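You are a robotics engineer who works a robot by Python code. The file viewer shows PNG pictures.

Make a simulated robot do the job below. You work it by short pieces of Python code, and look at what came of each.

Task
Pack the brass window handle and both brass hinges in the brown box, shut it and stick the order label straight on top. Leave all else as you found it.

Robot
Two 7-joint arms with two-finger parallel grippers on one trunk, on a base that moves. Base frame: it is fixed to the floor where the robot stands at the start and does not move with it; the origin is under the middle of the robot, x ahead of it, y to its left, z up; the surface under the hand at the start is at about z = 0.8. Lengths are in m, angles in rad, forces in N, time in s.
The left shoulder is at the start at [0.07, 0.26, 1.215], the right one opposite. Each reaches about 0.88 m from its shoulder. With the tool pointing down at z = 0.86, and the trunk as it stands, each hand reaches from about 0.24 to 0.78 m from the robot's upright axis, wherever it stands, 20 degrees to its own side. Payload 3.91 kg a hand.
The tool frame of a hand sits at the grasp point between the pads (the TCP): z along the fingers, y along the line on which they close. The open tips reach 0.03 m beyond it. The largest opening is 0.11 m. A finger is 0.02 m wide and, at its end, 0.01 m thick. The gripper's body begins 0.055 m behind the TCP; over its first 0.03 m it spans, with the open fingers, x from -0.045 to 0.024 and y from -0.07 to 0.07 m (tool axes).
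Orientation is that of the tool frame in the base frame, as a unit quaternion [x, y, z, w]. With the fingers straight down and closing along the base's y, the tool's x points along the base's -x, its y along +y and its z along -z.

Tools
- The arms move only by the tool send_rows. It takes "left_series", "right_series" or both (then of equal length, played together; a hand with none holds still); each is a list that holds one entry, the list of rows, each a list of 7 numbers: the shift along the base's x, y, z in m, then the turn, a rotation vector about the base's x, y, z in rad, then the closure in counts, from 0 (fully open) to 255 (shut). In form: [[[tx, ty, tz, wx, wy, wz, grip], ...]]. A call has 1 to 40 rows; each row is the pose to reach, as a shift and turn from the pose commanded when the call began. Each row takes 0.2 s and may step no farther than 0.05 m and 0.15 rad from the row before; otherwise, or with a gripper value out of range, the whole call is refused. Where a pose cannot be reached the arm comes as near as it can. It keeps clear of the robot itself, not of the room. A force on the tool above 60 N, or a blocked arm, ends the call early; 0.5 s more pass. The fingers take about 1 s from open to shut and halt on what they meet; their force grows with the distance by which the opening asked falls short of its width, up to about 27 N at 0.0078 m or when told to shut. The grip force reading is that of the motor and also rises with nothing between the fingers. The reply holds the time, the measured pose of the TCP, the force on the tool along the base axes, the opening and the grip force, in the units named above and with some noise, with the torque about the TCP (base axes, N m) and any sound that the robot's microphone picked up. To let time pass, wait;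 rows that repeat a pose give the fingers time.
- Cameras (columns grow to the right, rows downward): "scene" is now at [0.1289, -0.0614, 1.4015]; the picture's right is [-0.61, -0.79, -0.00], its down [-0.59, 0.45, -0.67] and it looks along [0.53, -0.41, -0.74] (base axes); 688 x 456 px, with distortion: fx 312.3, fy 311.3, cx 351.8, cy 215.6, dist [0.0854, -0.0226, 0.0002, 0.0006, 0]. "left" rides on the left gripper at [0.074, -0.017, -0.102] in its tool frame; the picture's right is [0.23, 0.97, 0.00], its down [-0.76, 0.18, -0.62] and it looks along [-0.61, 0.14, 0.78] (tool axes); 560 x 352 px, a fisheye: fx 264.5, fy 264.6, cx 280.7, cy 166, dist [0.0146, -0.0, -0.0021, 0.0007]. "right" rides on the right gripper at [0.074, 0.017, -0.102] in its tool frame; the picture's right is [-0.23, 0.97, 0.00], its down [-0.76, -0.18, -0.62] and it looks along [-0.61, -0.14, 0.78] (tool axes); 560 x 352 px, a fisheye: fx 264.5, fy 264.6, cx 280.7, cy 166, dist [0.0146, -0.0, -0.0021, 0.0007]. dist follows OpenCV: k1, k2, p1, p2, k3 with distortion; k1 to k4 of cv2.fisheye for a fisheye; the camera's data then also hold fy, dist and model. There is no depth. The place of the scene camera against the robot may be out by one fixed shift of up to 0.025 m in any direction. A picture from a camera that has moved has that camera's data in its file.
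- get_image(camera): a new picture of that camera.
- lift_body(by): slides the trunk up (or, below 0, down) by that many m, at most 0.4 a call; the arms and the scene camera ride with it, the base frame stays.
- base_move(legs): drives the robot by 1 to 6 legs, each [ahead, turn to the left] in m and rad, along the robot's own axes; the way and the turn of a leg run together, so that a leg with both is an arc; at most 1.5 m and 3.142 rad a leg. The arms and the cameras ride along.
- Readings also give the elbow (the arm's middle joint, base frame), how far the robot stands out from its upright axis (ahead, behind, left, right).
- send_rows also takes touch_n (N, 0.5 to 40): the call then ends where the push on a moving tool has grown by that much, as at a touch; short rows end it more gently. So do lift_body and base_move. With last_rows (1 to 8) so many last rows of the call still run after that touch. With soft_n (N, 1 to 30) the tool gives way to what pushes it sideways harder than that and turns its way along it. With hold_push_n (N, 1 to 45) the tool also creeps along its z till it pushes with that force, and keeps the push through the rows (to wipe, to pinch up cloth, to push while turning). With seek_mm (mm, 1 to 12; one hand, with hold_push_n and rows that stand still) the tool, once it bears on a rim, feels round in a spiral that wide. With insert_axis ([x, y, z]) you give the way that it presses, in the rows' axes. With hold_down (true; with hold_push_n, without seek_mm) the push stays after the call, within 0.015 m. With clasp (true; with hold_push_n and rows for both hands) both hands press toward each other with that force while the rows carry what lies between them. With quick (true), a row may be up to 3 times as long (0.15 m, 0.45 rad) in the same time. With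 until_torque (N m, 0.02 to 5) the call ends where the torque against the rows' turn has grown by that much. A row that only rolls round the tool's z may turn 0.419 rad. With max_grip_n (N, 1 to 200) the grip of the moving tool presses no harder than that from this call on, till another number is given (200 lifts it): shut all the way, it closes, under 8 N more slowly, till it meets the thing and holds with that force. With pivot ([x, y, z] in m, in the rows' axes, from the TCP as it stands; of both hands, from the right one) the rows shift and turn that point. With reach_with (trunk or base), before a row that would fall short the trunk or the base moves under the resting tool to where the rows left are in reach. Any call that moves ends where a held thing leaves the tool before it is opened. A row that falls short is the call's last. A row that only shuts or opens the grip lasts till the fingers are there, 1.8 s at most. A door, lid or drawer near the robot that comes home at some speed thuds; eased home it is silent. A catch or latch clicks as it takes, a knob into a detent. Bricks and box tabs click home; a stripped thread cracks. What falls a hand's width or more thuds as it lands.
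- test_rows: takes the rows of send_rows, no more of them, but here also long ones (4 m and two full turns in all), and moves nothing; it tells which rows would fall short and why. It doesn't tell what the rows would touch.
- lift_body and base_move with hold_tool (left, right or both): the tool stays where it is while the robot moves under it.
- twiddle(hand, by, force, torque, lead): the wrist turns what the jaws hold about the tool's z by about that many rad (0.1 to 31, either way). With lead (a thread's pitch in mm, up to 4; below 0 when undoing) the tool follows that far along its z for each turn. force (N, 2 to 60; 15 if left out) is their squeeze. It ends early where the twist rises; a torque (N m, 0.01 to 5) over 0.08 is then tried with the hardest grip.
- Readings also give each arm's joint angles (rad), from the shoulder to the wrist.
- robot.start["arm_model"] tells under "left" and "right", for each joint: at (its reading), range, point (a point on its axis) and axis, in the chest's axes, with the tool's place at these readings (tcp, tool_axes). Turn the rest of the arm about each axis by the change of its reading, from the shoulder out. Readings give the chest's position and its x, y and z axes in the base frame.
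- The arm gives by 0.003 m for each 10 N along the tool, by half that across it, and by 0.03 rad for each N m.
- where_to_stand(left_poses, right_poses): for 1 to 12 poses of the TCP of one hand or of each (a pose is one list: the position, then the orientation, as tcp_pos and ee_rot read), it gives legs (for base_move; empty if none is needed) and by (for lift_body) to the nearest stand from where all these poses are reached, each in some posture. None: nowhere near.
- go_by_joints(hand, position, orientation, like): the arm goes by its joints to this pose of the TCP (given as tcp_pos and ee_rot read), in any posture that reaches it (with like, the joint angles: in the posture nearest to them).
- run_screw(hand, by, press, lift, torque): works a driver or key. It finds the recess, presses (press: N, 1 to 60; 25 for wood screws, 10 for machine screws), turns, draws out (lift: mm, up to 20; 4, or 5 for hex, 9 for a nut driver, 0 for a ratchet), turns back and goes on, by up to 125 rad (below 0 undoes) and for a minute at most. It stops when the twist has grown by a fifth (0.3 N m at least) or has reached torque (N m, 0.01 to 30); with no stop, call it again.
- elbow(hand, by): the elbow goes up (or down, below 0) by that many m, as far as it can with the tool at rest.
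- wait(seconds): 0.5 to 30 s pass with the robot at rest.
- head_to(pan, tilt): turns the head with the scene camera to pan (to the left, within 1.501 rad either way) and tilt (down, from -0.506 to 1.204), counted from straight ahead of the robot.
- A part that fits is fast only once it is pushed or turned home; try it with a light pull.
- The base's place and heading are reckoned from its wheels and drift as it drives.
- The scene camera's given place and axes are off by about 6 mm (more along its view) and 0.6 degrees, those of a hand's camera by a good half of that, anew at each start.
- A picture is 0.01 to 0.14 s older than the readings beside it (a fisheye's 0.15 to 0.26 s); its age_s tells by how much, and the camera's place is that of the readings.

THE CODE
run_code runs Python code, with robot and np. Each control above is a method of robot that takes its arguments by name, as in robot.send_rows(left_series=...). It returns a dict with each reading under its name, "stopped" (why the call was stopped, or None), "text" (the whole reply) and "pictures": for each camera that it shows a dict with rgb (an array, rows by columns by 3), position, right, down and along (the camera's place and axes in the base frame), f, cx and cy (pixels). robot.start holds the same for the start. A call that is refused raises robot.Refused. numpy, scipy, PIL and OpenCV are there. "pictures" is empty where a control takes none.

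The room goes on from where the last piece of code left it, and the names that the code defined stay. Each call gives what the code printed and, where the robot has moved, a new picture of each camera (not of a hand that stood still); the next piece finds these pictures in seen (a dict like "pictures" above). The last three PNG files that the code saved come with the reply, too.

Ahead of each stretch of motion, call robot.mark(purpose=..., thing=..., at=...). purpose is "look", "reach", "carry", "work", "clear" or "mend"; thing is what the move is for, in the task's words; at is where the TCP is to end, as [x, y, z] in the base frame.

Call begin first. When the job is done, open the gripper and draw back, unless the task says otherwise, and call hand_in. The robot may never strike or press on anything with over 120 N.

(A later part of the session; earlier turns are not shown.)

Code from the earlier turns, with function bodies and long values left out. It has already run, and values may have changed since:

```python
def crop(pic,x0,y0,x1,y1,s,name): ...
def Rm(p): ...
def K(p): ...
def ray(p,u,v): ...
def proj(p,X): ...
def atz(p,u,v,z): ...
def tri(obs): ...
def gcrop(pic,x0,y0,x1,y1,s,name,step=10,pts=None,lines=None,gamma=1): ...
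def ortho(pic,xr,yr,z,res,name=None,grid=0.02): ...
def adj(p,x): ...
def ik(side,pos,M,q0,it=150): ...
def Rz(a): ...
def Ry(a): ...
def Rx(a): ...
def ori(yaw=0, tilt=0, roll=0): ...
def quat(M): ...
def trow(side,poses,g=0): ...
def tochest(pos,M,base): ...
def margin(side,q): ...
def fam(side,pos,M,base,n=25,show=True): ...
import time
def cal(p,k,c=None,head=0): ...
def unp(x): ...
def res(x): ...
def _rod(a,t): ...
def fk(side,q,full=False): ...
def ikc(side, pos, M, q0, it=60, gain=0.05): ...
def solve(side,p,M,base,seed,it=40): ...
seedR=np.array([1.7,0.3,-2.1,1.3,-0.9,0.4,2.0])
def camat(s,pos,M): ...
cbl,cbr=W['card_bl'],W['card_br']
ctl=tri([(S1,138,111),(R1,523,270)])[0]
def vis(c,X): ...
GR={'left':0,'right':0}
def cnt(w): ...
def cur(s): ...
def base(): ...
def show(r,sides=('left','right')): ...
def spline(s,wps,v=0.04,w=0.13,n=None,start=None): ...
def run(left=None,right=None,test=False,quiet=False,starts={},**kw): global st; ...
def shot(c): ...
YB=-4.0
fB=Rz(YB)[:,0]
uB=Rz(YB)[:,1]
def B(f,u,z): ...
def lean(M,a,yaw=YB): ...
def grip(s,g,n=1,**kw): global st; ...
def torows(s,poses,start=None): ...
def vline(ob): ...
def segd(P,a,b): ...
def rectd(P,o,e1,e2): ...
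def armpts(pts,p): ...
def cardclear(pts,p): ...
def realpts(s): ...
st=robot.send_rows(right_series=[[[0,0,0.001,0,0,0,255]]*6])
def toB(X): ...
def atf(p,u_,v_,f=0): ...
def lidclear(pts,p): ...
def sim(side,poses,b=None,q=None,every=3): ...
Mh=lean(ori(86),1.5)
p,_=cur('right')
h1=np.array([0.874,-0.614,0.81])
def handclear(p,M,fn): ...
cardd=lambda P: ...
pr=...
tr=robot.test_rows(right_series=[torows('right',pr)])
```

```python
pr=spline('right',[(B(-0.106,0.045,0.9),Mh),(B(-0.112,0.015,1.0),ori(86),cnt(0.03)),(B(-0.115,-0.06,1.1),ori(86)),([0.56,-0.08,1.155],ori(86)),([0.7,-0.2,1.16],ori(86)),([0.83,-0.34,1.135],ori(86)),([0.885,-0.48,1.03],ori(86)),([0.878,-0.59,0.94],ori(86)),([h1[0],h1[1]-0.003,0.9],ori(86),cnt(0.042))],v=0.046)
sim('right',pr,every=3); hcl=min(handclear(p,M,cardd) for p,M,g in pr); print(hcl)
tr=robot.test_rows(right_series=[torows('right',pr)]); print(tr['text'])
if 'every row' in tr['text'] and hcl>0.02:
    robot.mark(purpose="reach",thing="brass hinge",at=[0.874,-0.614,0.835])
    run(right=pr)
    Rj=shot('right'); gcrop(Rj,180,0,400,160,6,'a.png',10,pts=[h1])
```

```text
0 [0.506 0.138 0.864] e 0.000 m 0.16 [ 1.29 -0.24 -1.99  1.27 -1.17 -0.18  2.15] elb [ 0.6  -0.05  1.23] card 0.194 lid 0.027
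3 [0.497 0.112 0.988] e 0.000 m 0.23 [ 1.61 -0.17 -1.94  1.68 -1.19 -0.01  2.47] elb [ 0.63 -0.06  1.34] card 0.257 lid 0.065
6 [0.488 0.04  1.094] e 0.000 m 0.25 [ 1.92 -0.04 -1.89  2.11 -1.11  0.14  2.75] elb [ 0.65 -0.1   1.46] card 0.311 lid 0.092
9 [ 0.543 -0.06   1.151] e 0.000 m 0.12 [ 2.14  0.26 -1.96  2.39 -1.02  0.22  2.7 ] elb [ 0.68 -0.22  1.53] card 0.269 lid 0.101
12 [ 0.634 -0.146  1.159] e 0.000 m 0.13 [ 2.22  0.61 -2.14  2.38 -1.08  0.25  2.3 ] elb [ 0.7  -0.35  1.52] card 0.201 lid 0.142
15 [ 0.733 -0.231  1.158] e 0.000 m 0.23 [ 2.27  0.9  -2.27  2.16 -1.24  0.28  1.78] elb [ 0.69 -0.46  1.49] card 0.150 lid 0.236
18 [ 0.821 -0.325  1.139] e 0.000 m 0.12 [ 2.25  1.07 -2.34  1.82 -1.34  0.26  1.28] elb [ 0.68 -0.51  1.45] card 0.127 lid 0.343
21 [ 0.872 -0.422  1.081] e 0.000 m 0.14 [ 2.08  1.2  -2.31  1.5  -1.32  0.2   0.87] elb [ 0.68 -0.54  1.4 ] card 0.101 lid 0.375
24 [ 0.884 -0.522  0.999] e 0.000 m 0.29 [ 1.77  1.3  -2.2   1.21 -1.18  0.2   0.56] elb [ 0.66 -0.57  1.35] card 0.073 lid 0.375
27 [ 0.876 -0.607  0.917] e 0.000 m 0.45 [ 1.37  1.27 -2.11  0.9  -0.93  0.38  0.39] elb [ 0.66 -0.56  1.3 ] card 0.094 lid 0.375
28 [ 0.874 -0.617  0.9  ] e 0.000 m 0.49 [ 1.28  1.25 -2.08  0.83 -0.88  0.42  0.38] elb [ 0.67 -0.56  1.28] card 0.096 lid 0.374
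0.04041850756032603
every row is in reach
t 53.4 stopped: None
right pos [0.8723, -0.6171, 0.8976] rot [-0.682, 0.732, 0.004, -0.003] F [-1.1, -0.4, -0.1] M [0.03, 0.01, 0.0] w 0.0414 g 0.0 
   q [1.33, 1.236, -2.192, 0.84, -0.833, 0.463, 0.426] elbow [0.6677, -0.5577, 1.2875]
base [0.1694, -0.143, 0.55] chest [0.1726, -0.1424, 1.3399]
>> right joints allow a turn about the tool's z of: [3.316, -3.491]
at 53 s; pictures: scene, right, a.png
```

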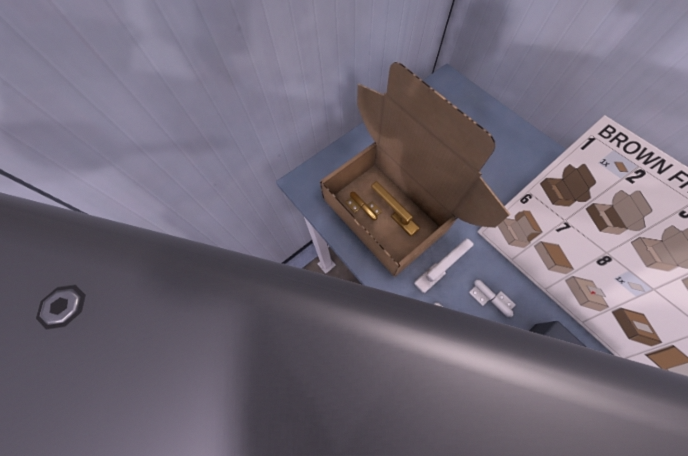

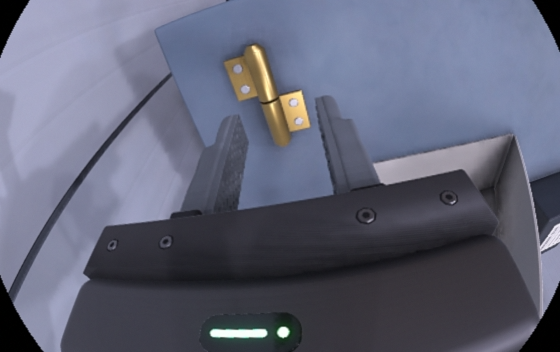

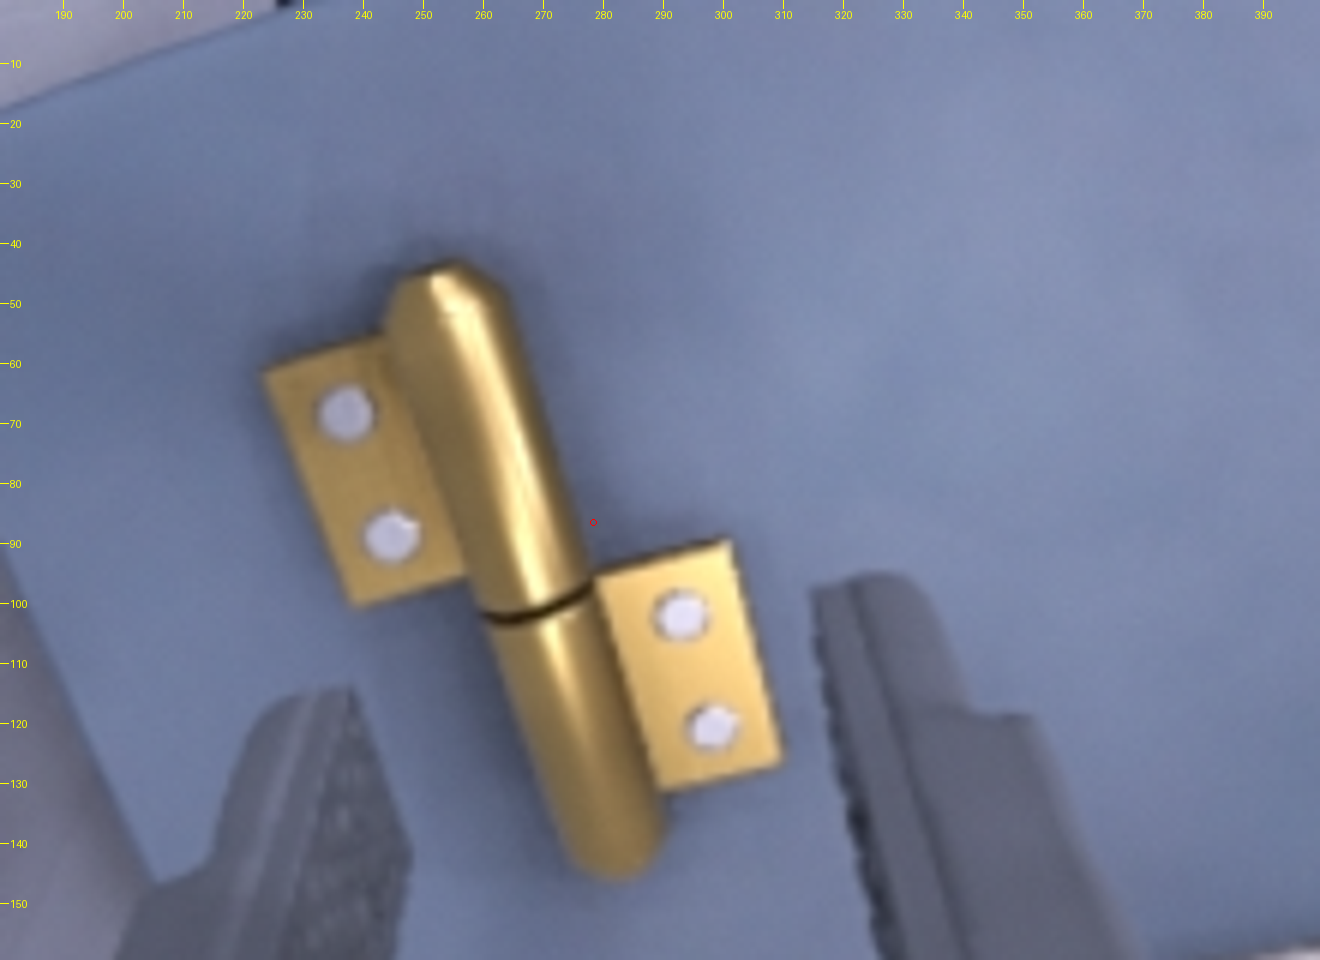

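```python
cs=[atz(Rj,*uv,0.803) for uv in ((223,61.3),(238.5,100.7),(301,89.5),(310.3,126.3))]
hc=np.mean(cs,0); d=(cs[1]-cs[0])+(cs[3]-cs[2]); yaw1=np.degrees(np.arctan2(d[1],d[0])); 
d2=atz(Rj,282,145,0.809)-atz(Rj,253,44,0.809); y2=np.degrees(np.arctan2(d2[1],d2[0])); print(hc,yaw1,y2)
M=ori((yaw1+y2)/2); hc=hc+M@[0,0.001,0]
robot.mark(purpose="reach",thing="brass hinge",at=[float(hc[0]),float(hc[1]),0.834])
run(right=spline('right',[([hc[0],hc[1],0.843],M)],v=0.03))
p,_=cur('right')
run(right=[(np.r_[hc[:2],p[2]-0.0035*i],M,GR['right']) for i in range(1,5)],touch_n=2.2)
if abs(st['right_tcp_pos'][2]-0.833)<0.0025:
    st=robot.send_rows(right_series=[[[0,0,0.001,0,0,0,255]]*4]); GR['right']=255; show(st,['right'])
```

```text
[ 0.884  -0.6066  0.803 ] 88.3569448920964 86.14710602790932
t 54.7 stopped: None
right pos [0.8836, -0.6062, 0.8448] rot [-0.691, 0.723, -0.003, 0.002] F [-0.8, -0.2, 0.0] M [0.03, -0.02, -0.01] w 0.0414 g 0.0 
   q [1.108, 1.096, -2.157, 0.642, -0.67, 0.565, 0.492] elbow [0.6802, -0.5179, 1.2366]
base [0.1694, -0.143, 0.55] chest [0.1729, -0.1424, 1.3399]
>> right joints allow a turn about the tool's z of: [2.967, -3.665]
t 56.2 stopped: stopped in row 4 (right hand): the force on the tool changed by as much as was asked; the commanded pose now lies on the row's line, as far along as the tool got
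right pos [0.8853, -0.6053, 0.8329] rot [-0.691, 0.723, 0.001, 0.001] F [0.9, -0.1, 0.2] M [0.0, -0.06, 0.0] w 0.0414 g 0.1 
   q [1.054, 1.054, -2.157, 0.565, -0.635, 0.62, 0.508] elbow [0.6795, -0.5094, 1.2208]
base [0.1694, -0.143, 0.55] chest [0.1729, -0.1425, 1.3399]
>> right joints allow a turn about the tool's z of: [2.793, -3.84]
>> stopped in row 4 (right hand): the force on the tool changed by as much as was asked; the commanded pose now lies on the row's line, as far along as the tool got
t 57.6 stopped: None
right pos [0.8832, -0.6056, 0.8348] rot [-0.691, 0.723, 0.002, 0.001] F [-0.2, 0.1, -0.4] M [0.01, 0.03, 0.0] w 0.0152 g 26.7 
   q [1.059, 1.063, -2.154, 0.579, -0.641, 0.611, 0.504] elbow [0.6789, -0.5085, 1.221]
base [0.1694, -0.143, 0.55] chest [0.1725, -0.1434, 1.3386]
>> left_mean force: [-0.1, 0.05, 0.0]
>> right_mean force: [-0.05, -0.18, 0.12]
>> right joints allow a turn about the tool's z of: [2.793, -3.84]
at 58 s; pictures: scene, right
```

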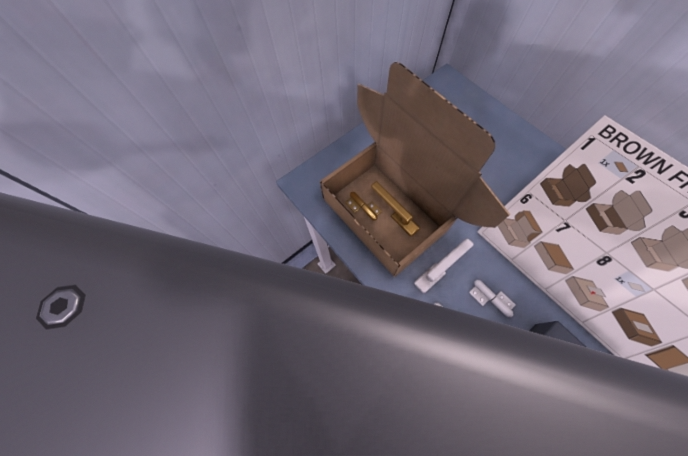

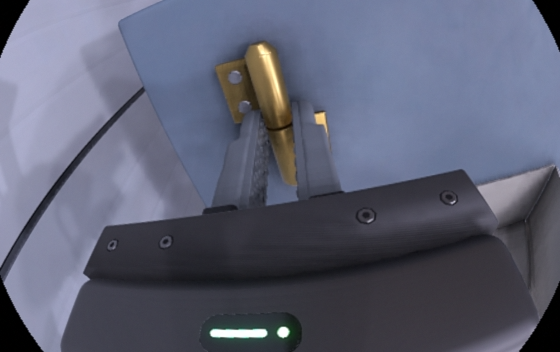

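```python
RB=Rz(YB); ez=np.array([0,0,1.]); Hc=np.array([0.6085,0.0855,0.8865])
def lidax(th):
    t=np.radians(th); return -fB*np.cos(t)+ez*np.sin(t), -fB*np.sin(t)-ez*np.cos(t)
UC=0.112; LA=0.154
def wingax(s,th,ph):
    a,n=lidax(th); p=np.radians(ph); return a, s*uB*np.cos(p)+n*np.sin(p)
def wingpose(s,th,ph,ta=0.10,td=0.053,beta=0):
    a,d=wingax(s,th,ph); bb=np.radians(beta)
    z=-a*np.cos(bb)-d*np.sin(bb); x=d*np.cos(bb)-a*np.sin(bb); y=np.cross(z,x)
    return Hc+s*UC*uB+a*ta+d*td-0.03*z, np.stack([x,y,z],1)
def flapax(th,ps):
    a,n=lidax(th); p=np.radians(ps); return a*np.cos(p)+n*np.sin(p), -a*np.sin(p)+n*np.cos(p)
WP=[(0,0.01),(0.02,0.037),(0.04,0.056),(0.068,0.073),(0.119,0.073),(0.147,0.001),(0,0)]
def lidlines(th,pl,pr_,ps):
    a,n=lidax(th); L=[[Hc-UC*uB,Hc-UC*uB+LA*a,Hc+UC*uB+LA*a,Hc+UC*uB]]
    for s,ph in ((1,pl),(-1,pr_)):
        a,d=wingax(s,th,ph); L.append([Hc+s*UC*uB+a*x+d*y for x,y in WP[:-1]])
    g,_=flapax(th,ps); L.append([Hc+LA*a+uu*uB+g*r for uu,r in ((-0.107,0),(-0.107,0.062),(-0.096,0.073),(0.096,0.073),(0.107,0.062),(0.107,0))])
    return L
def wallclear(pts,p):
    Ps,rs=armpts(pts,p); return (0.28-(Ps-Hc)@uB-rs).min()
def evalseq(side,seq,b,seed):
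    q=np.array(seed); out=[]
    for p,M in seq:
        q,e,m,pts=solve(side,p,M,b,q,18); out.append((m if e<1e-3 else -5*e,wallclear(pts,p),lidclear(pts,p),q))
    return out
seqL=[wingpose(1,90,ph) for ph in (0,50,105)]+[wingpose(1,th,92) for th in (65,42)]
seqR=[(B(-0.102,-0.047,0.838),ori(86))]+[wingpose(-1,90,ph,beta=10) for ph in (0,50,105)]+[wingpose(-1,th,92,beta=10) for th in (65,42)]
seedL=[1.9,0.1,-2.0,1.2,-1.1,0.3,-0.5]
out=[];t0=time.time()
for bx in (-0.02,0.04,0.1):
  for by in (-0.15,-0.08,-0.02):
    for h in (0,12,24):
      for cz in (1.25,1.34):
        b=(bx,by,h,cz); oL=evalseq('left',seqL,b,seedL); oR=evalseq('right',seqR,b,seedR)
        mL=min(o[0] for o in oL); mR=min(o[0] for o in oR); wc=min(o[1] for o in oL); lc=oR[0][2]
        out.append((round(min(mL,mR,wc*6,lc*10),2),b,np.round([o[0] for o in oL],2),np.round([o[0] for o in oR],2),round(wc,3),round(lc,3)))
out.sort(key=lambda a:-a[0])
for o in out[:14]: print(*o)
print(time.time()-t0)
```

```text
-0.43 (-0.02, -0.15, 24, 1.34) [-0.31 -0.06  0.16  0.59  0.58] [ 0.27  0.47  0.33 -0.36 -0.43  0.  ] -0.069 0.052
-0.57 (-0.02, -0.15, 12, 1.34) [0.01 0.22 0.22 0.59 0.62] [-0.13  0.37  0.39 -0.13 -0.28  0.14] -0.095 0.053
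-0.57 (0.04, -0.15, 24, 1.34) [0.06 0.24 0.24 0.59 0.6 ] [ 0.29  0.47  0.11 -0.55 -0.06 -0.11] -0.096 0.05
-0.63 (-0.02, -0.08, 24, 1.34) [-0.24 -0.01  0.08  0.59  0.54] [ 0.41  0.48  0.35 -0.44 -0.45  0.  ] -0.105 0.051
-0.64 (-0.02, -0.15, 0, 1.34) [0.28 0.27 0.26 0.58 0.48] [-0.49  0.12  0.15 -0.13  0.    0.15] -0.107 0.057
-0.65 (-0.02, -0.15, 12, 1.25) [0.03 0.21 0.24 0.52 0.45] [-0.01  0.32  0.3  -0.21 -0.48  0.  ] -0.109 0.053
-0.65 (-0.02, -0.15, 24, 1.25) [-0.27 -0.03  0.19  0.54  0.63] [ 0.33  0.43  0.25 -0.42 -0.65 -0.15] -0.084 0.052
-0.69 (-0.02, -0.08, 24, 1.25) [-0.23  0.04  0.11  0.47  0.6 ] [ 0.42  0.43  0.27 -0.51 -0.66 -0.17] -0.115 0.052
-0.69 (0.04, -0.15, 12, 1.34) [0.28 0.28 0.27 0.56 0.46] [ 0.    0.28  0.27 -0.33 -0.42  0.  ] -0.116 0.04
-0.71 (0.1, -0.08, 0, 1.25) [ 0.24  0.28 -0.08 -0.07 -0.13] [ 0.    0.41  0.17 -0.57 -0.71 -0.22] -0.102 0.05
-0.72 (-0.02, -0.02, 24, 1.34) [-0.14  0.   -0.01  0.43  0.47] [ 0.41  0.48  0.37 -0.46 -0.43  0.  ] -0.12 0.044
-0.72 (0.1, -0.02, 0, 1.25) [ 0.26  0.31 -0.19 -0.2  -0.11] [ 0.15  0.45  0.2  -0.59 -0.71 -0.22] -0.119 0.041
-0.73 (-0.02, -0.15, 0, 1.25) [0.21 0.24 0.24 0.44 0.29] [-0.3   0.04  0.18 -0.16 -0.27  0.1 ] -0.122 0.049
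-0.73 (0.04, -0.15, 0, 1.34) [0.29 0.29 0.27 0.37 0.34] [-0.29 -0.16  0.   -0.04  0.14  0.13] -0.122 0.032
6.723565101623535
at 58 s; pictures: none, as the robot has not moved
```

```python
b=(0.05,-0.05,5,1.42)
for s,side in ((1,'left'),(-1,'right')):
    for th,ph in ((90,0),(90,105),(42,92)):
        p,M=wingpose(s,th,ph); q,e,m,pts=solve(side,p,M,b,[0.8,0,0,1.2,0,-1.3,0],40); print(side,th,ph,'%.3f %.2f'%(e,m),q.round(2),pts[3].round(2),round(wallclear(pts,p),3))
seedD=[0.8,0,0,1.2,0,-1.3,0]
out=[];t0=time.time()
for bx in (-0.04,0.02,0.08):
  for by in (-0.12,-0.06,0.0):
    for h in (-4,6,16):
      for cz in (1.34,1.42):
        b=(bx,by,h,cz); oL=evalseq('left',seqL,b,seedD); oR=evalseq('right',seqR[:1],b,seedR)+evalseq('right',seqR[1:],b,seedD)
        mL=min(o[0] for o in oL); mR=min(o[0] for o in oR); wc=min(o[1] for o in oL); lc=oR[0][2]
        out.append((round(min(mL,mR,wc*6,lc*10),2),b,np.round([o[0] for o in oL],2),np.round([o[0] for o in oR],2),round(wc,3),round(lc,3)))
out.sort(key=lambda a:-a[0])
for o in out[:14]: print(*o)
```

```text
left 90 0 0.000 0.03 [ 0.57 -0.08  0.17  1.39 -0.4  -1.98 -1.46] [0.33 0.21 1.12] 0.057
left 90 105 0.015 0.00 [ 0.38 -0.09 -0.06  1.65 -0.15 -2.01  0.33] [0.27 0.19 1.08] 0.121
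left 42 92 0.000 0.51 [-0.24  0.11 -0.15  1.97 -0.05 -0.88  0.13] [0.03 0.25 1.05] 0.095
right 90 0 0.000 0.01 [ 0.48 -0.19 -0.3   1.49 -0.06 -2.   -1.01] [ 0.33 -0.21  1.11] 0.395
right 90 105 0.000 0.00 [ 0.45 -0.24 -0.51  1.5   0.07 -2.01  0.92] [ 0.31 -0.18  1.1 ] 0.328
right 42 92 0.000 0.27 [ 0.9   0.04 -2.17  1.68  0.61 -1.74  1.7 ] [ 0.43 -0.27  1.17] 0.34
0.05 (0.02, -0.12, 16, 1.42) [0.38 0.13 0.09 0.25 0.34] [0.05 0.07 0.11 0.07 0.24 0.19] 0.025 0.052
0.01 (0.02, -0.06, 16, 1.42) [0.29 0.12 0.09 0.29 0.49] [0.29 0.01 0.06 0.02 0.24 0.15] 0.02 0.048
-0.01 (0.02, -0.06, 6, 1.42) [0.09 0.01 0.   0.34 0.36] [-0.01  0.08  0.13  0.1   0.31  0.26] 0.032 0.053
-0.03 (-0.04, -0.12, 16, 1.34) [0.3  0.13 0.06 0.28 0.14] [ 0.09 -0.03 -0.03 -0.03  0.15  0.17] 0.059 0.052
-0.03 (0.08, -0.12, 16, 1.42) [ 0.07  0.   -0.03  0.24  0.2 ] [ 0.13  0.    0.05 -0.01  0.13  0.06] 0.039 0.045
-0.04 (-0.04, 0.0, 16, 1.42) [-0.04 -0.03  0.    0.15  0.24] [0.39 0.04 0.09 0.07 0.38 0.3 ] 0.063 0.052
-0.05 (-0.04, -0.06, 16, 1.42) [-0.05  0.06  0.    0.11  0.19] [0.18 0.09 0.13 0.11 0.35 0.3 ] 0.067 0.052
-0.05 (0.08, -0.06, 16, 1.42) [ 0.05  0.   -0.03  0.33  0.38] [ 0.31 -0.05  0.01 -0.05  0.12  0.  ] 0.037 0.036
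-0.07 (0.02, 0.0, 6, 1.42) [0.09 0.02 0.01 0.42 0.64] [0.22 0.03 0.08 0.06 0.33 0.25] -0.012 0.049
-0.08 (-0.04, -0.12, 16, 1.42) [-0.08  0.16  0.08  0.12  0.1 ] [-0.08  0.17  0.19  0.18  0.35  0.33] 0.069 0.062
-0.08 (-0.04, 0.0, 6, 1.34) [ 0.08 -0.05 -0.08  0.25  0.54] [ 0.23 -0.05 -0.05 -0.06  0.22  0.26] 0.023 0.052
-0.09 (0.02, 0.0, -4, 1.42) [ 0.   -0.07 -0.09  0.4   0.53] [0.   0.05 0.15 0.14 0.41 0.23] -0.012 0.036
-0.1 (-0.04, -0.06, 6, 1.34) [ 0.09 -0.05 -0.1   0.24  0.38] [-0.01  0.01  0.01  0.01  0.22  0.26] 0.026 0.053
-0.12 (-0.04, -0.06, 6, 1.42) [0.42 0.16 0.13 0.34 0.53] [-0.12  0.15  0.17  0.19  0.43  0.42] 0.022 0.064
at 58 s; pictures: none, as the robot has not moved
```

```python
FL=Rz(180)
def flip(pm): return pm[0],pm[1]@FL
seqL=[wingpose(1,90,0,beta=0),wingpose(1,86,50,beta=10),wingpose(1,82,105,beta=20),wingpose(1,65,92,beta=20),wingpose(1,42,92,beta=20)]
seqR=[(B(-0.102,-0.047,0.838),ori(86))]+[flip(wingpose(-1,th,ph,beta=30)) for th,ph in ((90,0),(86,50),(82,105),(65,92),(42,92))]
seedR2=[1.5,0.2,-1.8,1.2,-1.0,-0.3,-1.5]
out=[];t0=time.time()
for bx in (-0.06,-0.02,0.02,0.06):
  for by in (-0.12,-0.08,-0.04):
    for h in (4,10,16,22):
      for cz in (1.34,1.42):
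        b=(bx,by,h,cz); oL=evalseq('left',seqL,b,seedD); oR=evalseq('right',seqR[:1],b,seedR)+evalseq('right',seqR[1:],b,seedR2)
        mL=min(o[0] for o in oL); mR=min(o[0] for o in oR); wc=min(o[1] for o in oL); lc=oR[0][2]
        out.append((round(min(mL,mR,wc*6,lc*10),2),b,np.round([o[0] for o in oL],2),np.round([o[0] for o in oR],2),np.round([o[1] for o in oL],3),round(lc,3)))
out.sort(key=lambda a:-a[0])
for o in out[:16]: print(*o)
```

```text
0.0 (-0.06, -0.08, 10, 1.34) [0.37 0.11 0.32 0.38 0.62] [0.   0.64 0.46 0.11 0.   0.  ] [0.034 0.045 0.132 0.098 0.077] 0.052
-0.04 (-0.06, -0.04, 4, 1.34) [0.16 0.04 0.26 0.46 0.66] [-0.04  0.63  0.5   0.11  0.01  0.  ] [0.022 0.052 0.102 0.084 0.008] 0.056
-0.05 (-0.02, -0.12, 16, 1.42) [0.29 0.26 0.33 0.28 0.38] [-0.04  0.76  0.52  0.   -0.05  0.08] [0.063 0.059 0.148 0.122 0.122] 0.056
-0.05 (-0.02, -0.08, 10, 1.42) [0.41 0.23 0.42 0.63 0.71] [-0.05  0.74  0.59  0.   -0.03  0.11] [0.024 0.041 0.115 0.06  0.051] 0.057
-0.05 (-0.02, -0.08, 16, 1.42) [0.29 0.22 0.36 0.45 0.56] [ 0.15  0.76  0.57  0.04 -0.05  0.  ] [0.047 0.052 0.122 0.108 0.1  ] 0.052
-0.07 (-0.02, -0.04, 4, 1.34) [-0.01 -0.02  0.2   0.35  0.36] [ 0.07  0.63  0.46  0.1  -0.07  0.  ] [0.065 0.06  0.058 0.116 0.116] 0.052
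-0.08 (-0.02, -0.04, 4, 1.42) [0.22 0.18 0.44 0.63 0.8 ] [-0.08  0.72  0.64  0.    0.35  0.18] [ 0.021  0.049  0.076 -0.003 -0.012] 0.059
-0.09 (-0.02, -0.08, 10, 1.34) [0.09 0.02 0.25 0.23 0.41] [ 0.1   0.64  0.41  0.1  -0.09  0.  ] [0.027 0.059 0.132 0.119 0.121] 0.052
-0.09 (-0.02, -0.04, 16, 1.42) [0.24 0.19 0.36 0.55 0.67] [ 0.31  0.75  0.59  0.07 -0.09  0.  ] [0.038 0.042 0.082 0.037 0.019] 0.052
-0.1 (-0.06, -0.04, 10, 1.42) [0.19 0.25 0.31 0.3  0.39] [-0.1   0.71  0.68  0.02  0.    0.2 ] [0.065 0.059 0.117 0.117 0.117] 0.059
-0.1 (-0.02, -0.12, 16, 1.34) [0.35 0.08 0.27 0.23 0.46] [ 0.14  0.64  0.37  0.11 -0.1  -0.04] [0.031 0.049 0.137 0.106 0.118] 0.052
-0.1 (-0.02, -0.08, 4, 1.34) [ 0.   -0.02  0.21  0.07  0.13] [ 0.    0.63  0.43  0.03 -0.1   0.  ] [0.064 0.06  0.097 0.122 0.122] 0.033
-0.11 (-0.02, -0.04, 10, 1.42) [0.36 0.21 0.43 0.71 0.79] [ 0.11  0.74  0.64  0.01 -0.03  0.  ] [ 0.02   0.037  0.075 -0.007 -0.018] 0.052
-0.12 (-0.06, -0.12, 10, 1.34) [0.34 0.13 0.32 0.25 0.41] [-0.12  0.63  0.44  0.06 -0.01  0.04] [0.045 0.054 0.143 0.115 0.12 ] 0.06
-0.12 (0.02, -0.04, 4, 1.42) [0.06 0.12 0.4  0.52 0.74] [ 0.01  0.74  0.58  0.   -0.12  0.  ] [ 0.034  0.059  0.062 -0.004 -0.007] 0.052
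-0.12 (0.06, -0.12, 4, 1.42) [0.   0.06 0.4  0.19 0.29] [-0.03  0.71  0.4  -0.12  0.    0.05] [0.057 0.059 0.148 0.108 0.122] 0.055
at 58 s; pictures: none, as the robot has not moved
```

```python
b=(-0.02,-0.06,13,1.41)
for be in (15,30):
    print('flip',be)
    for o in evalseq('right',[flip(wingpose(-1,th,ph,beta=be)) for th,ph in ((90,0),(86,50),(82,105),(75,92),(65,92),(55,92),(42,92))],b,seedR2): print('  %.2f'%o[0],o[3].round(2))
    print('down',be)
    for o in evalseq('right',[flip(wingpose(-1,th,ph,beta=be)) for th,ph in ((90,0),(86,50),(82,105),(75,92),(65,92),(55,92),(42,92))],b,[0.8,0,-0.4,1.2,0,-1.3,2.2]): print('  %.2f'%o[0],o[3].round(2))
    print('down noflip',be)
    for o in evalseq('right',[(wingpose(-1,th,ph,beta=be)) for th,ph in ((90,0),(86,50),(82,105),(75,92),(65,92),(55,92),(42,92))],b,seedD): print('  %.2f'%o[0],o[3].round(2))
    print('out noflip',be)
    for o in evalseq('right',[(wingpose(-1,th,ph,beta=be)) for th,ph in ((90,0),(86,50),(82,105),(75,92),(65,92),(55,92),(42,92))],b,seedR): print('  %.2f'%o[0],o[3].round(2))
```

```text
flip 15
  0.52 [ 1.46  0.42 -1.89  1.37 -0.95  0.05 -1.89]
  0.38 [ 1.41  0.37 -1.84  1.69 -1.08 -0.46 -0.73]
  0.21 [ 1.49 -0.01 -2.05  1.5  -1.26 -0.4   0.55]
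  0.25 [ 1.51 -0.04 -2.19  1.66 -1.21 -0.58  0.53]
  0.12 [ 1.45 -0.17 -2.3   1.65 -1.34 -0.74  0.79]
  0.00 [ 1.36 -0.35 -2.5   1.57 -1.47 -0.8   1.08]
  -0.19 [ 1.17 -0.4  -2.57  1.27 -1.47 -0.93  1.  ]
down 15
  0.10 [ 0.54 -0.23  0.18  1.47 -0.1  -1.91  1.91]
  0.21 [ 0.37  0.   -0.47  1.75  0.5  -1.79  2.73]
  -0.38 [ 0.76 -0.04 -1.03  1.2   1.47 -2.01  3.  ]
  -0.19 [ 0.51  0.01 -1.06  1.53  1.47 -1.53  3.  ]
  0.00 [ 0.15 -0.4  -0.55  1.64  1.42 -0.8   2.45]
  0.09 [ 0.04 -0.31 -0.66  1.62  1.23 -0.62  2.74]
  0.06 [-0.11 -0.34 -0.56  1.5   0.95 -0.21  2.93]
down noflip 15
  0.07 [ 0.58 -0.3   0.41  1.43 -0.59 -1.93 -0.93]
  0.22 [ 0.32 -0.13 -0.16  1.76 -0.23 -1.78 -0.01]
  0.17 [ 0.53  0.05 -0.83  1.63  0.14 -1.84  1.21]
  0.27 [ 0.5   0.17 -0.96  1.75  0.07 -1.74  1.19]
  0.31 [ 0.67  0.28 -1.36  1.77  0.07 -1.69  1.56]
  0.30 [ 0.86  0.25 -1.78  1.73  0.07 -1.71  1.93]
  0.22 [ 0.97  0.1  -2.15  1.58  0.02 -1.79  2.31]
out noflip 15
  0.44 [ 1.57  0.38 -2.12  1.4  -0.76  0.14  1.37]
  0.46 [ 1.47  0.35 -1.95  1.7  -1.   -0.42  2.46]
  -0.26 [ 0.98  0.11 -1.19  1.28 -1.47 -1.02  3.  ]
  0.18 [ 0.41 -0.07 -0.42  1.65 -1.22 -1.83  1.93]
  0.28 [ 0.54  0.17 -0.96  1.72 -0.92 -1.73  2.16]
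  0.28 [ 0.74  0.22 -1.45  1.69 -0.72 -1.73  2.42]
  0.21 [ 0.9   0.12 -1.95  1.56 -0.46 -1.8   2.62]
flip 30
  0.75 [ 1.36  0.59 -1.81  1.45 -0.72  0.09 -2.  ]
  0.57 [ 1.23  0.52 -1.72  1.86 -0.89 -0.82 -0.93]
  0.07 [ 1.48 -0.18 -2.2   1.49 -1.4  -0.56  0.82]
  0.07 [ 1.47 -0.23 -2.36  1.65 -1.39 -0.75  0.89]
  -0.04 [ 1.39 -0.4  -2.57  1.57 -1.47 -0.76  1.14]
  -0.23 [ 1.25 -0.4  -2.57  1.35 -1.47 -0.88  1.03]
  0.00 [ 0.8  -0.02 -1.92  1.27 -1.04 -2.01  0.04]
down 30
  0.03 [ 0.57 -0.37  0.57  1.5  -0.18 -1.89  1.69]
  0.29 [ 0.18 -0.11 -0.27  1.89  0.37 -1.51  2.62]
  -0.14 [ 0.29 -0.4  -0.55  1.47  1.47 -0.81  2.69]
  0.02 [ 0.15 -0.38 -0.58  1.65  1.38 -0.74  2.5 ]
  0.09 [ 0.04 -0.31 -0.67  1.63  1.21 -0.54  2.75]
  0.08 [-0.08 -0.32 -0.61  1.54  1.01 -0.23  2.9 ]
  0.00 [-0.16 -0.4  -0.41  1.34  0.74  0.24  2.99]
down noflip 30
  0.00 [ 0.61 -0.4   0.72  1.48 -0.49 -1.9  -1.26]
  0.27 [ 0.16 -0.13 -0.13  1.89 -0.18 -1.51 -0.11]
  0.18 [ 0.75  0.17 -1.39  1.63  0.49 -1.82  1.35]
  0.29 [ 0.82  0.28 -1.63  1.76  0.4  -1.72  1.46]
  0.24 [ 0.98  0.2  -1.99  1.72  0.33 -1.76  1.86]
  0.17 [ 1.02  0.09 -2.2   1.62  0.17 -1.84  2.21]
  0.08 [ 0.96 -0.04 -2.34  1.4  -0.08 -1.93  2.56]
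out noflip 30
  0.49 [ 1.49  0.55 -2.07  1.48 -0.52  0.15  1.26]
  0.65 [ 1.34  0.49 -1.9   1.86 -0.8  -0.78  2.29]
  0.00 [ 0.51 -0.13 -0.51  1.47 -1.47 -1.99  2.48]
  0.25 [ 0.61  0.18 -1.04  1.71 -0.96 -1.75  2.26]
  0.22 [ 0.79  0.21 -1.51  1.69 -0.73 -1.79  2.47]
  0.16 [ 0.91  0.13 -1.9   1.61 -0.49 -1.85  2.59]
  0.08 [ 0.93 -0.03 -2.25  1.4  -0.27 -1.93  2.69]
at 58 s; pictures: none, as the robot has not moved
```

```python
SC=np.array([-0.02,-0.05]); HC=14.0
b=base()
loc=Rz(-HC)@np.r_[np.array([0.49,-0.09])-SC,0]; wp=Rz(b[2])@loc+[b[0],b[1],1.175]; print(wp)
robot.mark(purpose="carry",thing="brass hinge",at=B(-0.102,-0.047,0.838).tolist())
st=robot.lift_body(by=0.075); show(st,['right'])
p,M=cur('right')
pr=spline('right',[([0.888,-0.58,0.96],M),([0.887,-0.47,1.06],M),([0.83,-0.33,1.15],ori(92)),(wp,ori(86+b[2]-HC))],v=0.045)
sim('right',pr,every=3); hcl=min(handclear(p,M,cardd) for p,M,g in pr); print(hcl)
tr=robot.test_rows(right_series=[torows('right',pr)]); print(tr['text'])
if 'every row' in tr['text'] and hcl>0.02 and st['right_width']>0.012:
    run(right=pr)
```

```text
[ 0.6709 -0.0281  1.175 ]
t 59.1 stopped: None
right pos [0.8836, -0.6059, 0.9096] rot [-0.691, 0.723, 0.001, 0.001] F [0.4, 0.4, 0.3] M [0.0, 0.0, -0.03] w 0.0152 g 26.2 
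   q [1.07, 1.068, -2.154, 0.59, -0.649, 0.604, 0.499] elbow [0.6789, -0.5112, 1.3019]
base [0.1694, -0.143, 0.55] chest [0.1727, -0.1427, 1.4119]
0 [ 0.886 -0.596  0.932] e 0.000 m 0.45 [ 1.16  1.12 -2.11  0.69 -0.75  0.52  0.45] elb [ 0.68 -0.52  1.32] card 0.096 lid 0.407
3 [ 0.888 -0.517  1.023] e 0.000 m 0.37 [ 1.48  1.25 -1.99  1.12 -1.1   0.19  0.51] elb [ 0.67 -0.55  1.39] card 0.084 lid 0.418
6 [ 0.876 -0.422  1.099] e 0.000 m 0.17 [ 1.75  1.22 -2.02  1.42 -1.29  0.1   0.77] elb [ 0.68 -0.54  1.43] card 0.117 lid 0.419
9 [ 0.827 -0.324  1.151] e 0.000 m 0.16 [ 1.99  1.11 -2.18  1.77 -1.31  0.13  1.13] elb [ 0.69 -0.51  1.47] card 0.140 lid 0.352
12 [ 0.777 -0.22   1.165] e 0.000 m 0.25 [ 2.01  0.88 -2.2   1.95 -1.22  0.16  1.45] elb [ 0.72 -0.44  1.51] card 0.149 lid 0.255
15 [ 0.719 -0.112  1.173] e 0.000 m 0.33 [ 1.99  0.6  -2.15  2.01 -1.13  0.18  1.72] elb [ 0.73 -0.33  1.53] card 0.170 lid 0.167
18 [ 0.671 -0.028  1.175] e 0.000 m 0.39 [ 1.98  0.35 -2.11  1.95 -1.07  0.22  1.87] elb [ 0.71 -0.24  1.54] card 0.204 lid 0.124
0.048897685399609404
every row is in reach
t 63.4 stopped: None
right pos [0.6706, -0.0273, 1.1758] rot [0.785, -0.619, 0.0, 0.003] F [-0.5, -0.3, -1.0] M [-0.02, -0.02, 0.02] w 0.0152 g 27.1 
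   q [1.904, 0.38, -1.981, 1.937, -1.203, 0.197, 1.843] elbow [0.7215, -0.2435, 1.52]
base [0.1694, -0.143, 0.55] chest [0.1728, -0.1432, 1.4117]
>> right joints allow a turn about the tool's z of: [1.047, -4.887]
at 63 s; pictures: scene, right, left
```

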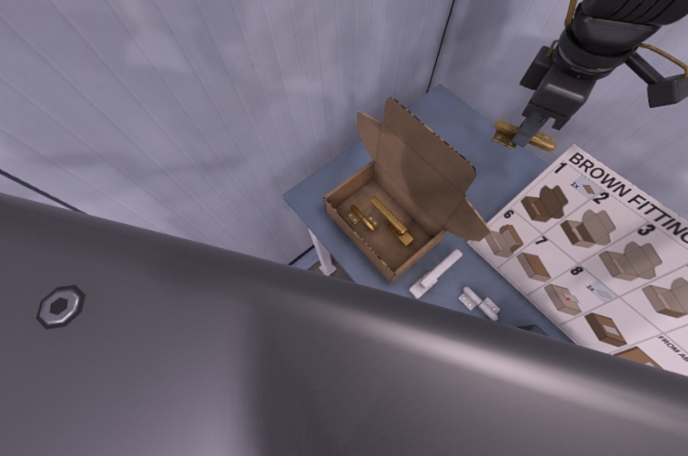

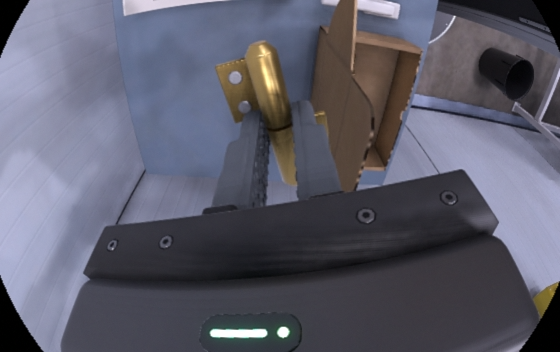

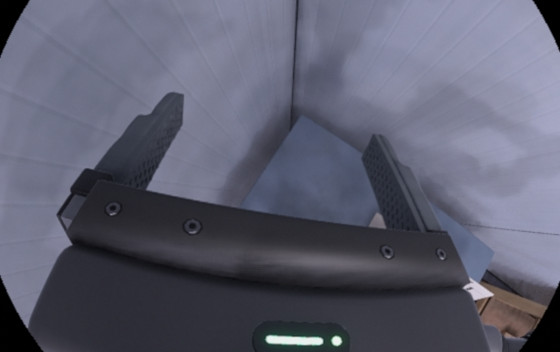

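```python
Rk=shot('right'); binp=atz(Rk,484,62,0); print('bin',binp, atz(Rk,520,80,0.3),'skirt',atz(Rk,425,97,0),atz(Rk,500,110,0))
x,y,h=st['robot x, y, heading']; d=np.array([x,y])-SC; a=np.arctan2(d[1],d[0]); print(a,np.linalg.norm(d))
if np.linalg.norm(binp[:2]-SC)>0.5:
    st=robot.base_move(legs=[[0,float(a-h)],[-float(np.linalg.norm(d)),0],[0,float(np.radians(HC)-a)]]); show(st)
    Sl=shot('scene'); Rl=shot('right'); Ll=shot('left')
    box=[[B(-0.158,-0.1235,0.8865),B(-0.158,0.1235,0.8865),B(0,0.1235,0.8865),B(0,-0.1235,0.8865),B(-0.158,-0.1235,0.8865)]]
    gcrop(Sl,280,0,688,260,3.2,'a.png',20,lines=box+lidlines(90,0,0,0))
    gcrop(Rl,0,0,560,260,2.4,'b.png',20,lines=box+lidlines(90,0,0,0))
```

```text
bin [-0.5289  0.1408  0.    ] [-0.545   0.1251  0.3   ] skirt [-0.1642  0.4148  0.    ] [-0.8206  0.4357  0.    ]
-0.45644129033902053 0.2110008530788442
t 70.0 stopped: None
left pos [0.6432, 0.1201, 1.5667] rot [0.924, -0.012, 0.371, -0.093] F [-0.8, 0.2, -0.3] M [-0.01, 0.02, -0.01] w 0.11 g 0.0 
   q [2.391, -0.173, -1.991, 0.848, -1.264, 0.304, -0.768] elbow [0.2641, 0.1922, 1.6738]
right pos [0.4919, -0.0895, 1.1756] rot [-0.677, 0.736, -0.001, 0.0] F [0.0, 0.0, -0.8] M [-0.01, -0.01, 0.01] w 0.0152 g 27.0 
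   q [1.904, 0.382, -1.977, 1.943, -1.203, 0.188, 1.847] elbow [0.473, -0.3148, 1.5185]
base [-0.0216, -0.046, 0.231] chest [-0.0173, -0.0433, 1.4128]
at 70 s; pictures: scene, right, left, a.png, b.png
```

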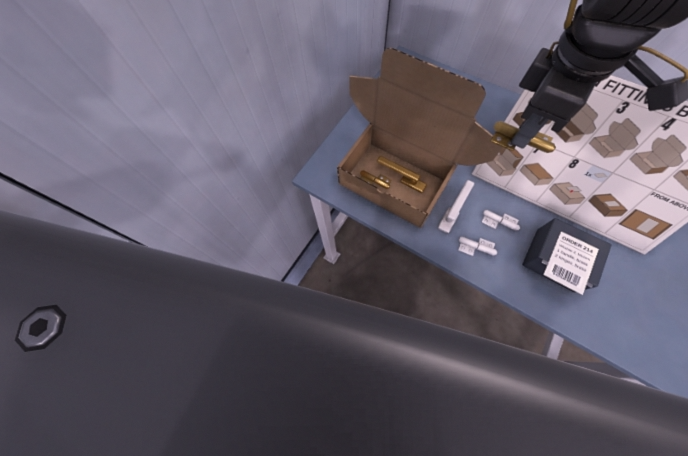

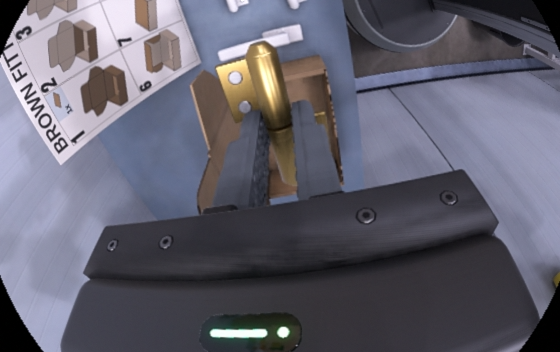

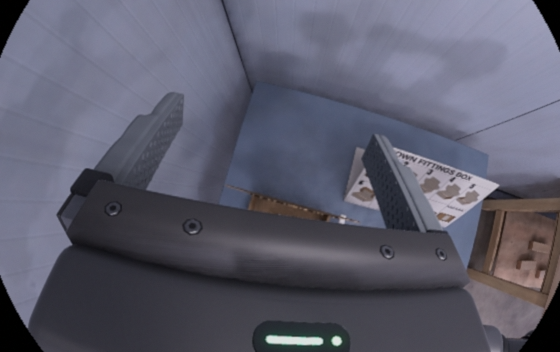

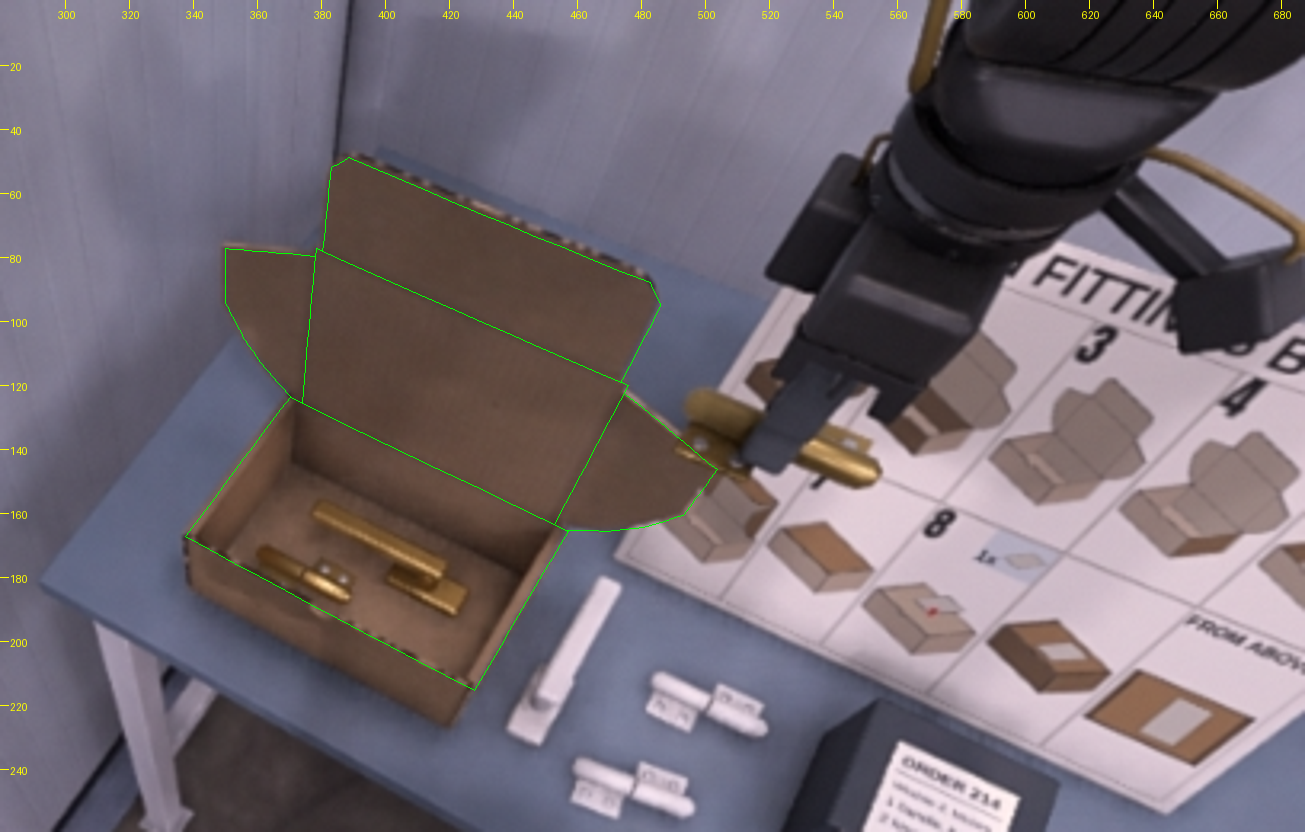

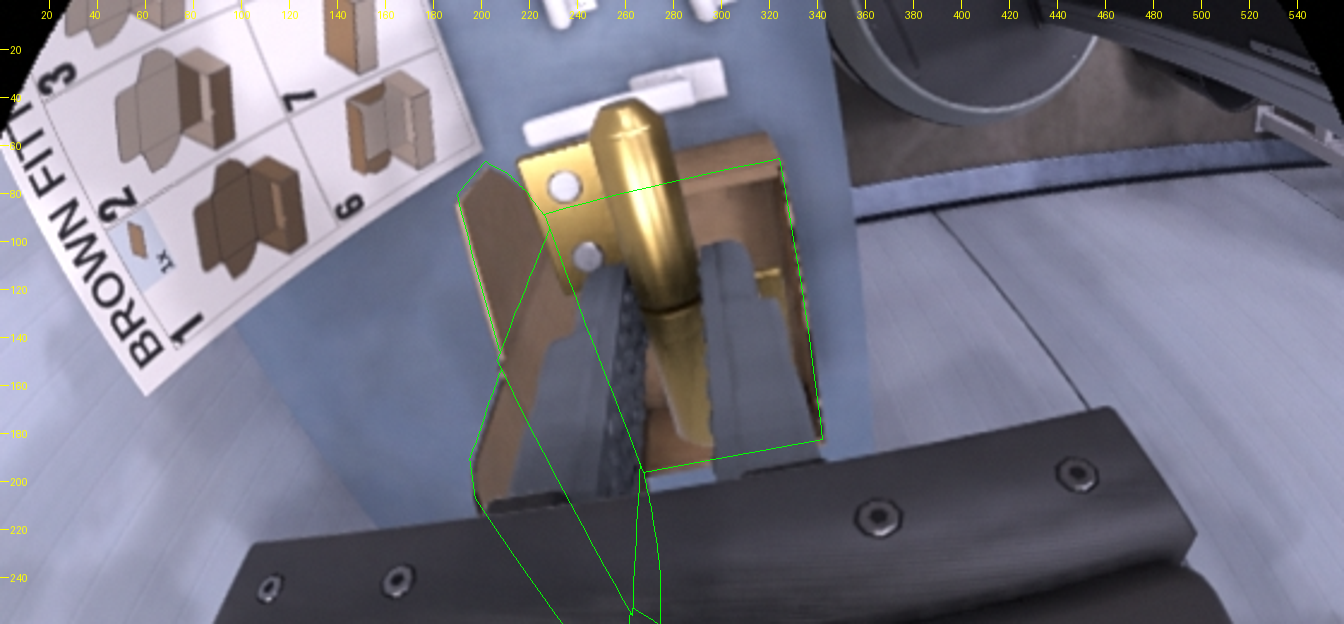

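```python
Mh=lean(ori(86),1)
pr=spline('right',[(B(-0.112,-0.085,1.02),Mh),(B(-0.106,-0.048,0.91),Mh),(B(-0.104,-0.045,0.848),Mh)],v=0.04)
sim('right',pr,every=4)
tr=robot.test_rows(right_series=[torows('right',pr)]); print(tr['text'])
if 'every row' in tr['text']:
    run(right=pr)
    p,_=cur('right')
    if not st['stopped']: run(right=[(B(-0.104,-0.045,p[2]-0.0035*i),Mh,255) for i in range(1,5)],touch_n=1.8)
```

```text
0 [ 0.492 -0.075  1.158] e 0.000 m 0.34 [ 1.9   0.33 -2.04  1.91 -1.13  0.17  1.86] elb [ 0.48 -0.29  1.52] card 0.314 lid 0.138
4 [0.491 0.003 1.033] e 0.000 m 0.44 [ 1.64  0.08 -2.13  1.6  -1.02  0.03  1.81] elb [ 0.48 -0.2   1.42] card 0.267 lid 0.069
8 [0.5   0.046 0.894] e 0.000 m 0.31 [ 1.29 -0.09 -2.13  1.04 -0.97 -0.01  1.52] elb [ 0.44 -0.14  1.29] card 0.212 lid 0.059
10 [0.502 0.048 0.848] e 0.000 m 0.26 [ 1.16 -0.14 -2.1   0.8  -0.95 -0.02  1.36] elb [ 0.42 -0.13  1.25] card 0.192 lid 0.057
every row is in reach
t 72.6 stopped: None
right pos [0.5028, 0.0448, 0.8477] rot [-0.682, 0.731, -0.006, 0.007] F [-0.8, 0.8, -2.2] M [-0.01, -0.04, -0.01] w 0.0152 g 27.2 
   q [1.187, -0.15, -2.189, 0.846, -0.906, 0.03, 1.435] elbow [0.4205, -0.1272, 1.258]
base [-0.0216, -0.046, 0.231] chest [-0.0171, -0.0452, 1.4118]
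>> right joints allow a turn about the tool's z of: [3.491, -4.712]
t 74.1 stopped: stopped in row 4 (right hand): the force on the tool changed by as much as was asked; the commanded pose now lies on the row's line, as far along as the tool got
right pos [0.5004, 0.0494, 0.8364] rot [-0.682, 0.732, -0.007, 0.007] F [-0.1, -0.2, -1.8] M [0.01, -0.02, 0.03] w 0.0152 g 27.1 
   q [1.154, -0.182, -2.199, 0.764, -0.897, 0.051, 1.405] elbow [0.4077, -0.1164, 1.2472]
base [-0.0216, -0.046, 0.231] chest [-0.0182, -0.0453, 1.4105]
>> right joints allow a turn about the tool's z of: [3.491, -4.712]
>> stopped in row 4 (right hand): the force on the tool changed by as much as was asked; the commanded pose now lies on the row's line, as far along as the tool got
at 74 s; pictures: scene, right
```

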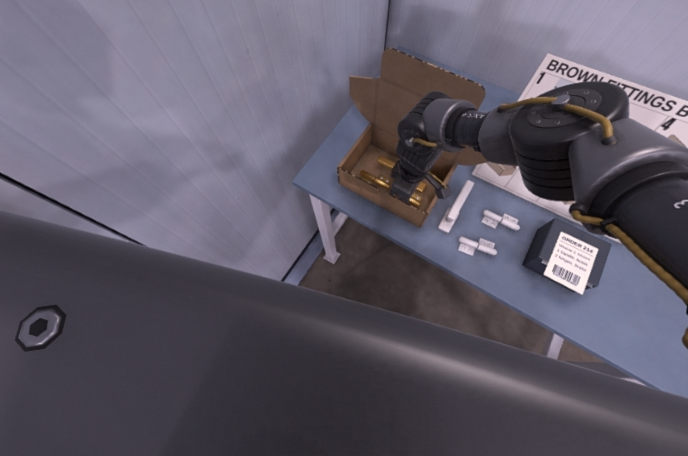

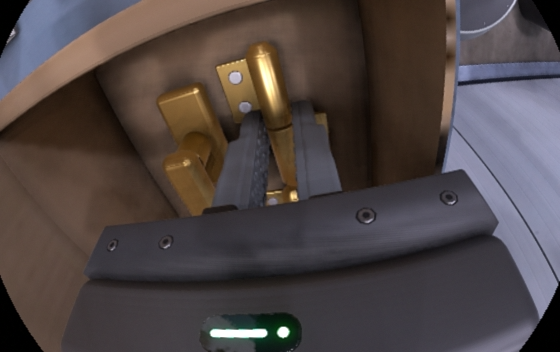

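```python
def T_(side,poses): return robot.test_rows(**{side+'_series':[torows(side,[(p[0],p[1],0) for p in poses])]})['text']
up=[(B(-0.106,-0.047,0.92),Mh),(B(-0.1,-0.1,1.03),Mh)]
for be in (10,20):
    pre=[wingpose(-1,90,0,ta=0.15,beta=be),wingpose(-1,90,0,beta=be)]
    fold=[wingpose(-1,90,ph,beta=be) for ph in (15,30,45,60,75,90,105)]
    low=[wingpose(-1,th,93,beta=be) for th in (85,75,65,55,45)]
    print(be,'noflip',T_('right',up+pre+fold+low))
    turn=[(B(-0.08,-0.14,1.09),ori(170))]
    print(be,'flip',T_('right',up+turn+[flip(x) for x in pre+fold+[wingpose(-1,90,ph,beta=be) for ph in (115,125)]+low]))
```

```text
10 noflip right hand would fall short: row 11, 12, 13, 14, 15, 16 (row 11: joint 5, 7 at its end (1 is at the shoulder); short by 0.017 m and 0.314 rad; another posture of the arm reaches the last pose; with reach_with the robot looks for a place from which the rows are in reach)
10 flip right hand would fall short: row 19 (row 19: joint 3, 5 at its end (1 is at the shoulder); short by 0.012 m and 0.087 rad; another posture of the arm reaches the last pose; with reach_with the robot looks for a place from which the rows are in reach)
20 noflip right hand would fall short: row 10, 11, 12, 13, 14, 15, 16 (row 10: joint 5, 7 at its end (1 is at the shoulder); short by 0.01 m and 0.157 rad; another posture of the arm reaches the last pose; with reach_with the robot looks for a place from which the rows are in reach)
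20 flip right hand would fall short: row 18, 19 (row 18: joint 2, 3, 5 at its end (1 is at the shoulder); short by 0.011 m and 0.07 rad; another posture of the arm reaches the last pose; with reach_with the robot looks for a place from which the rows are in reach)
at 74 s; pictures: scene
```

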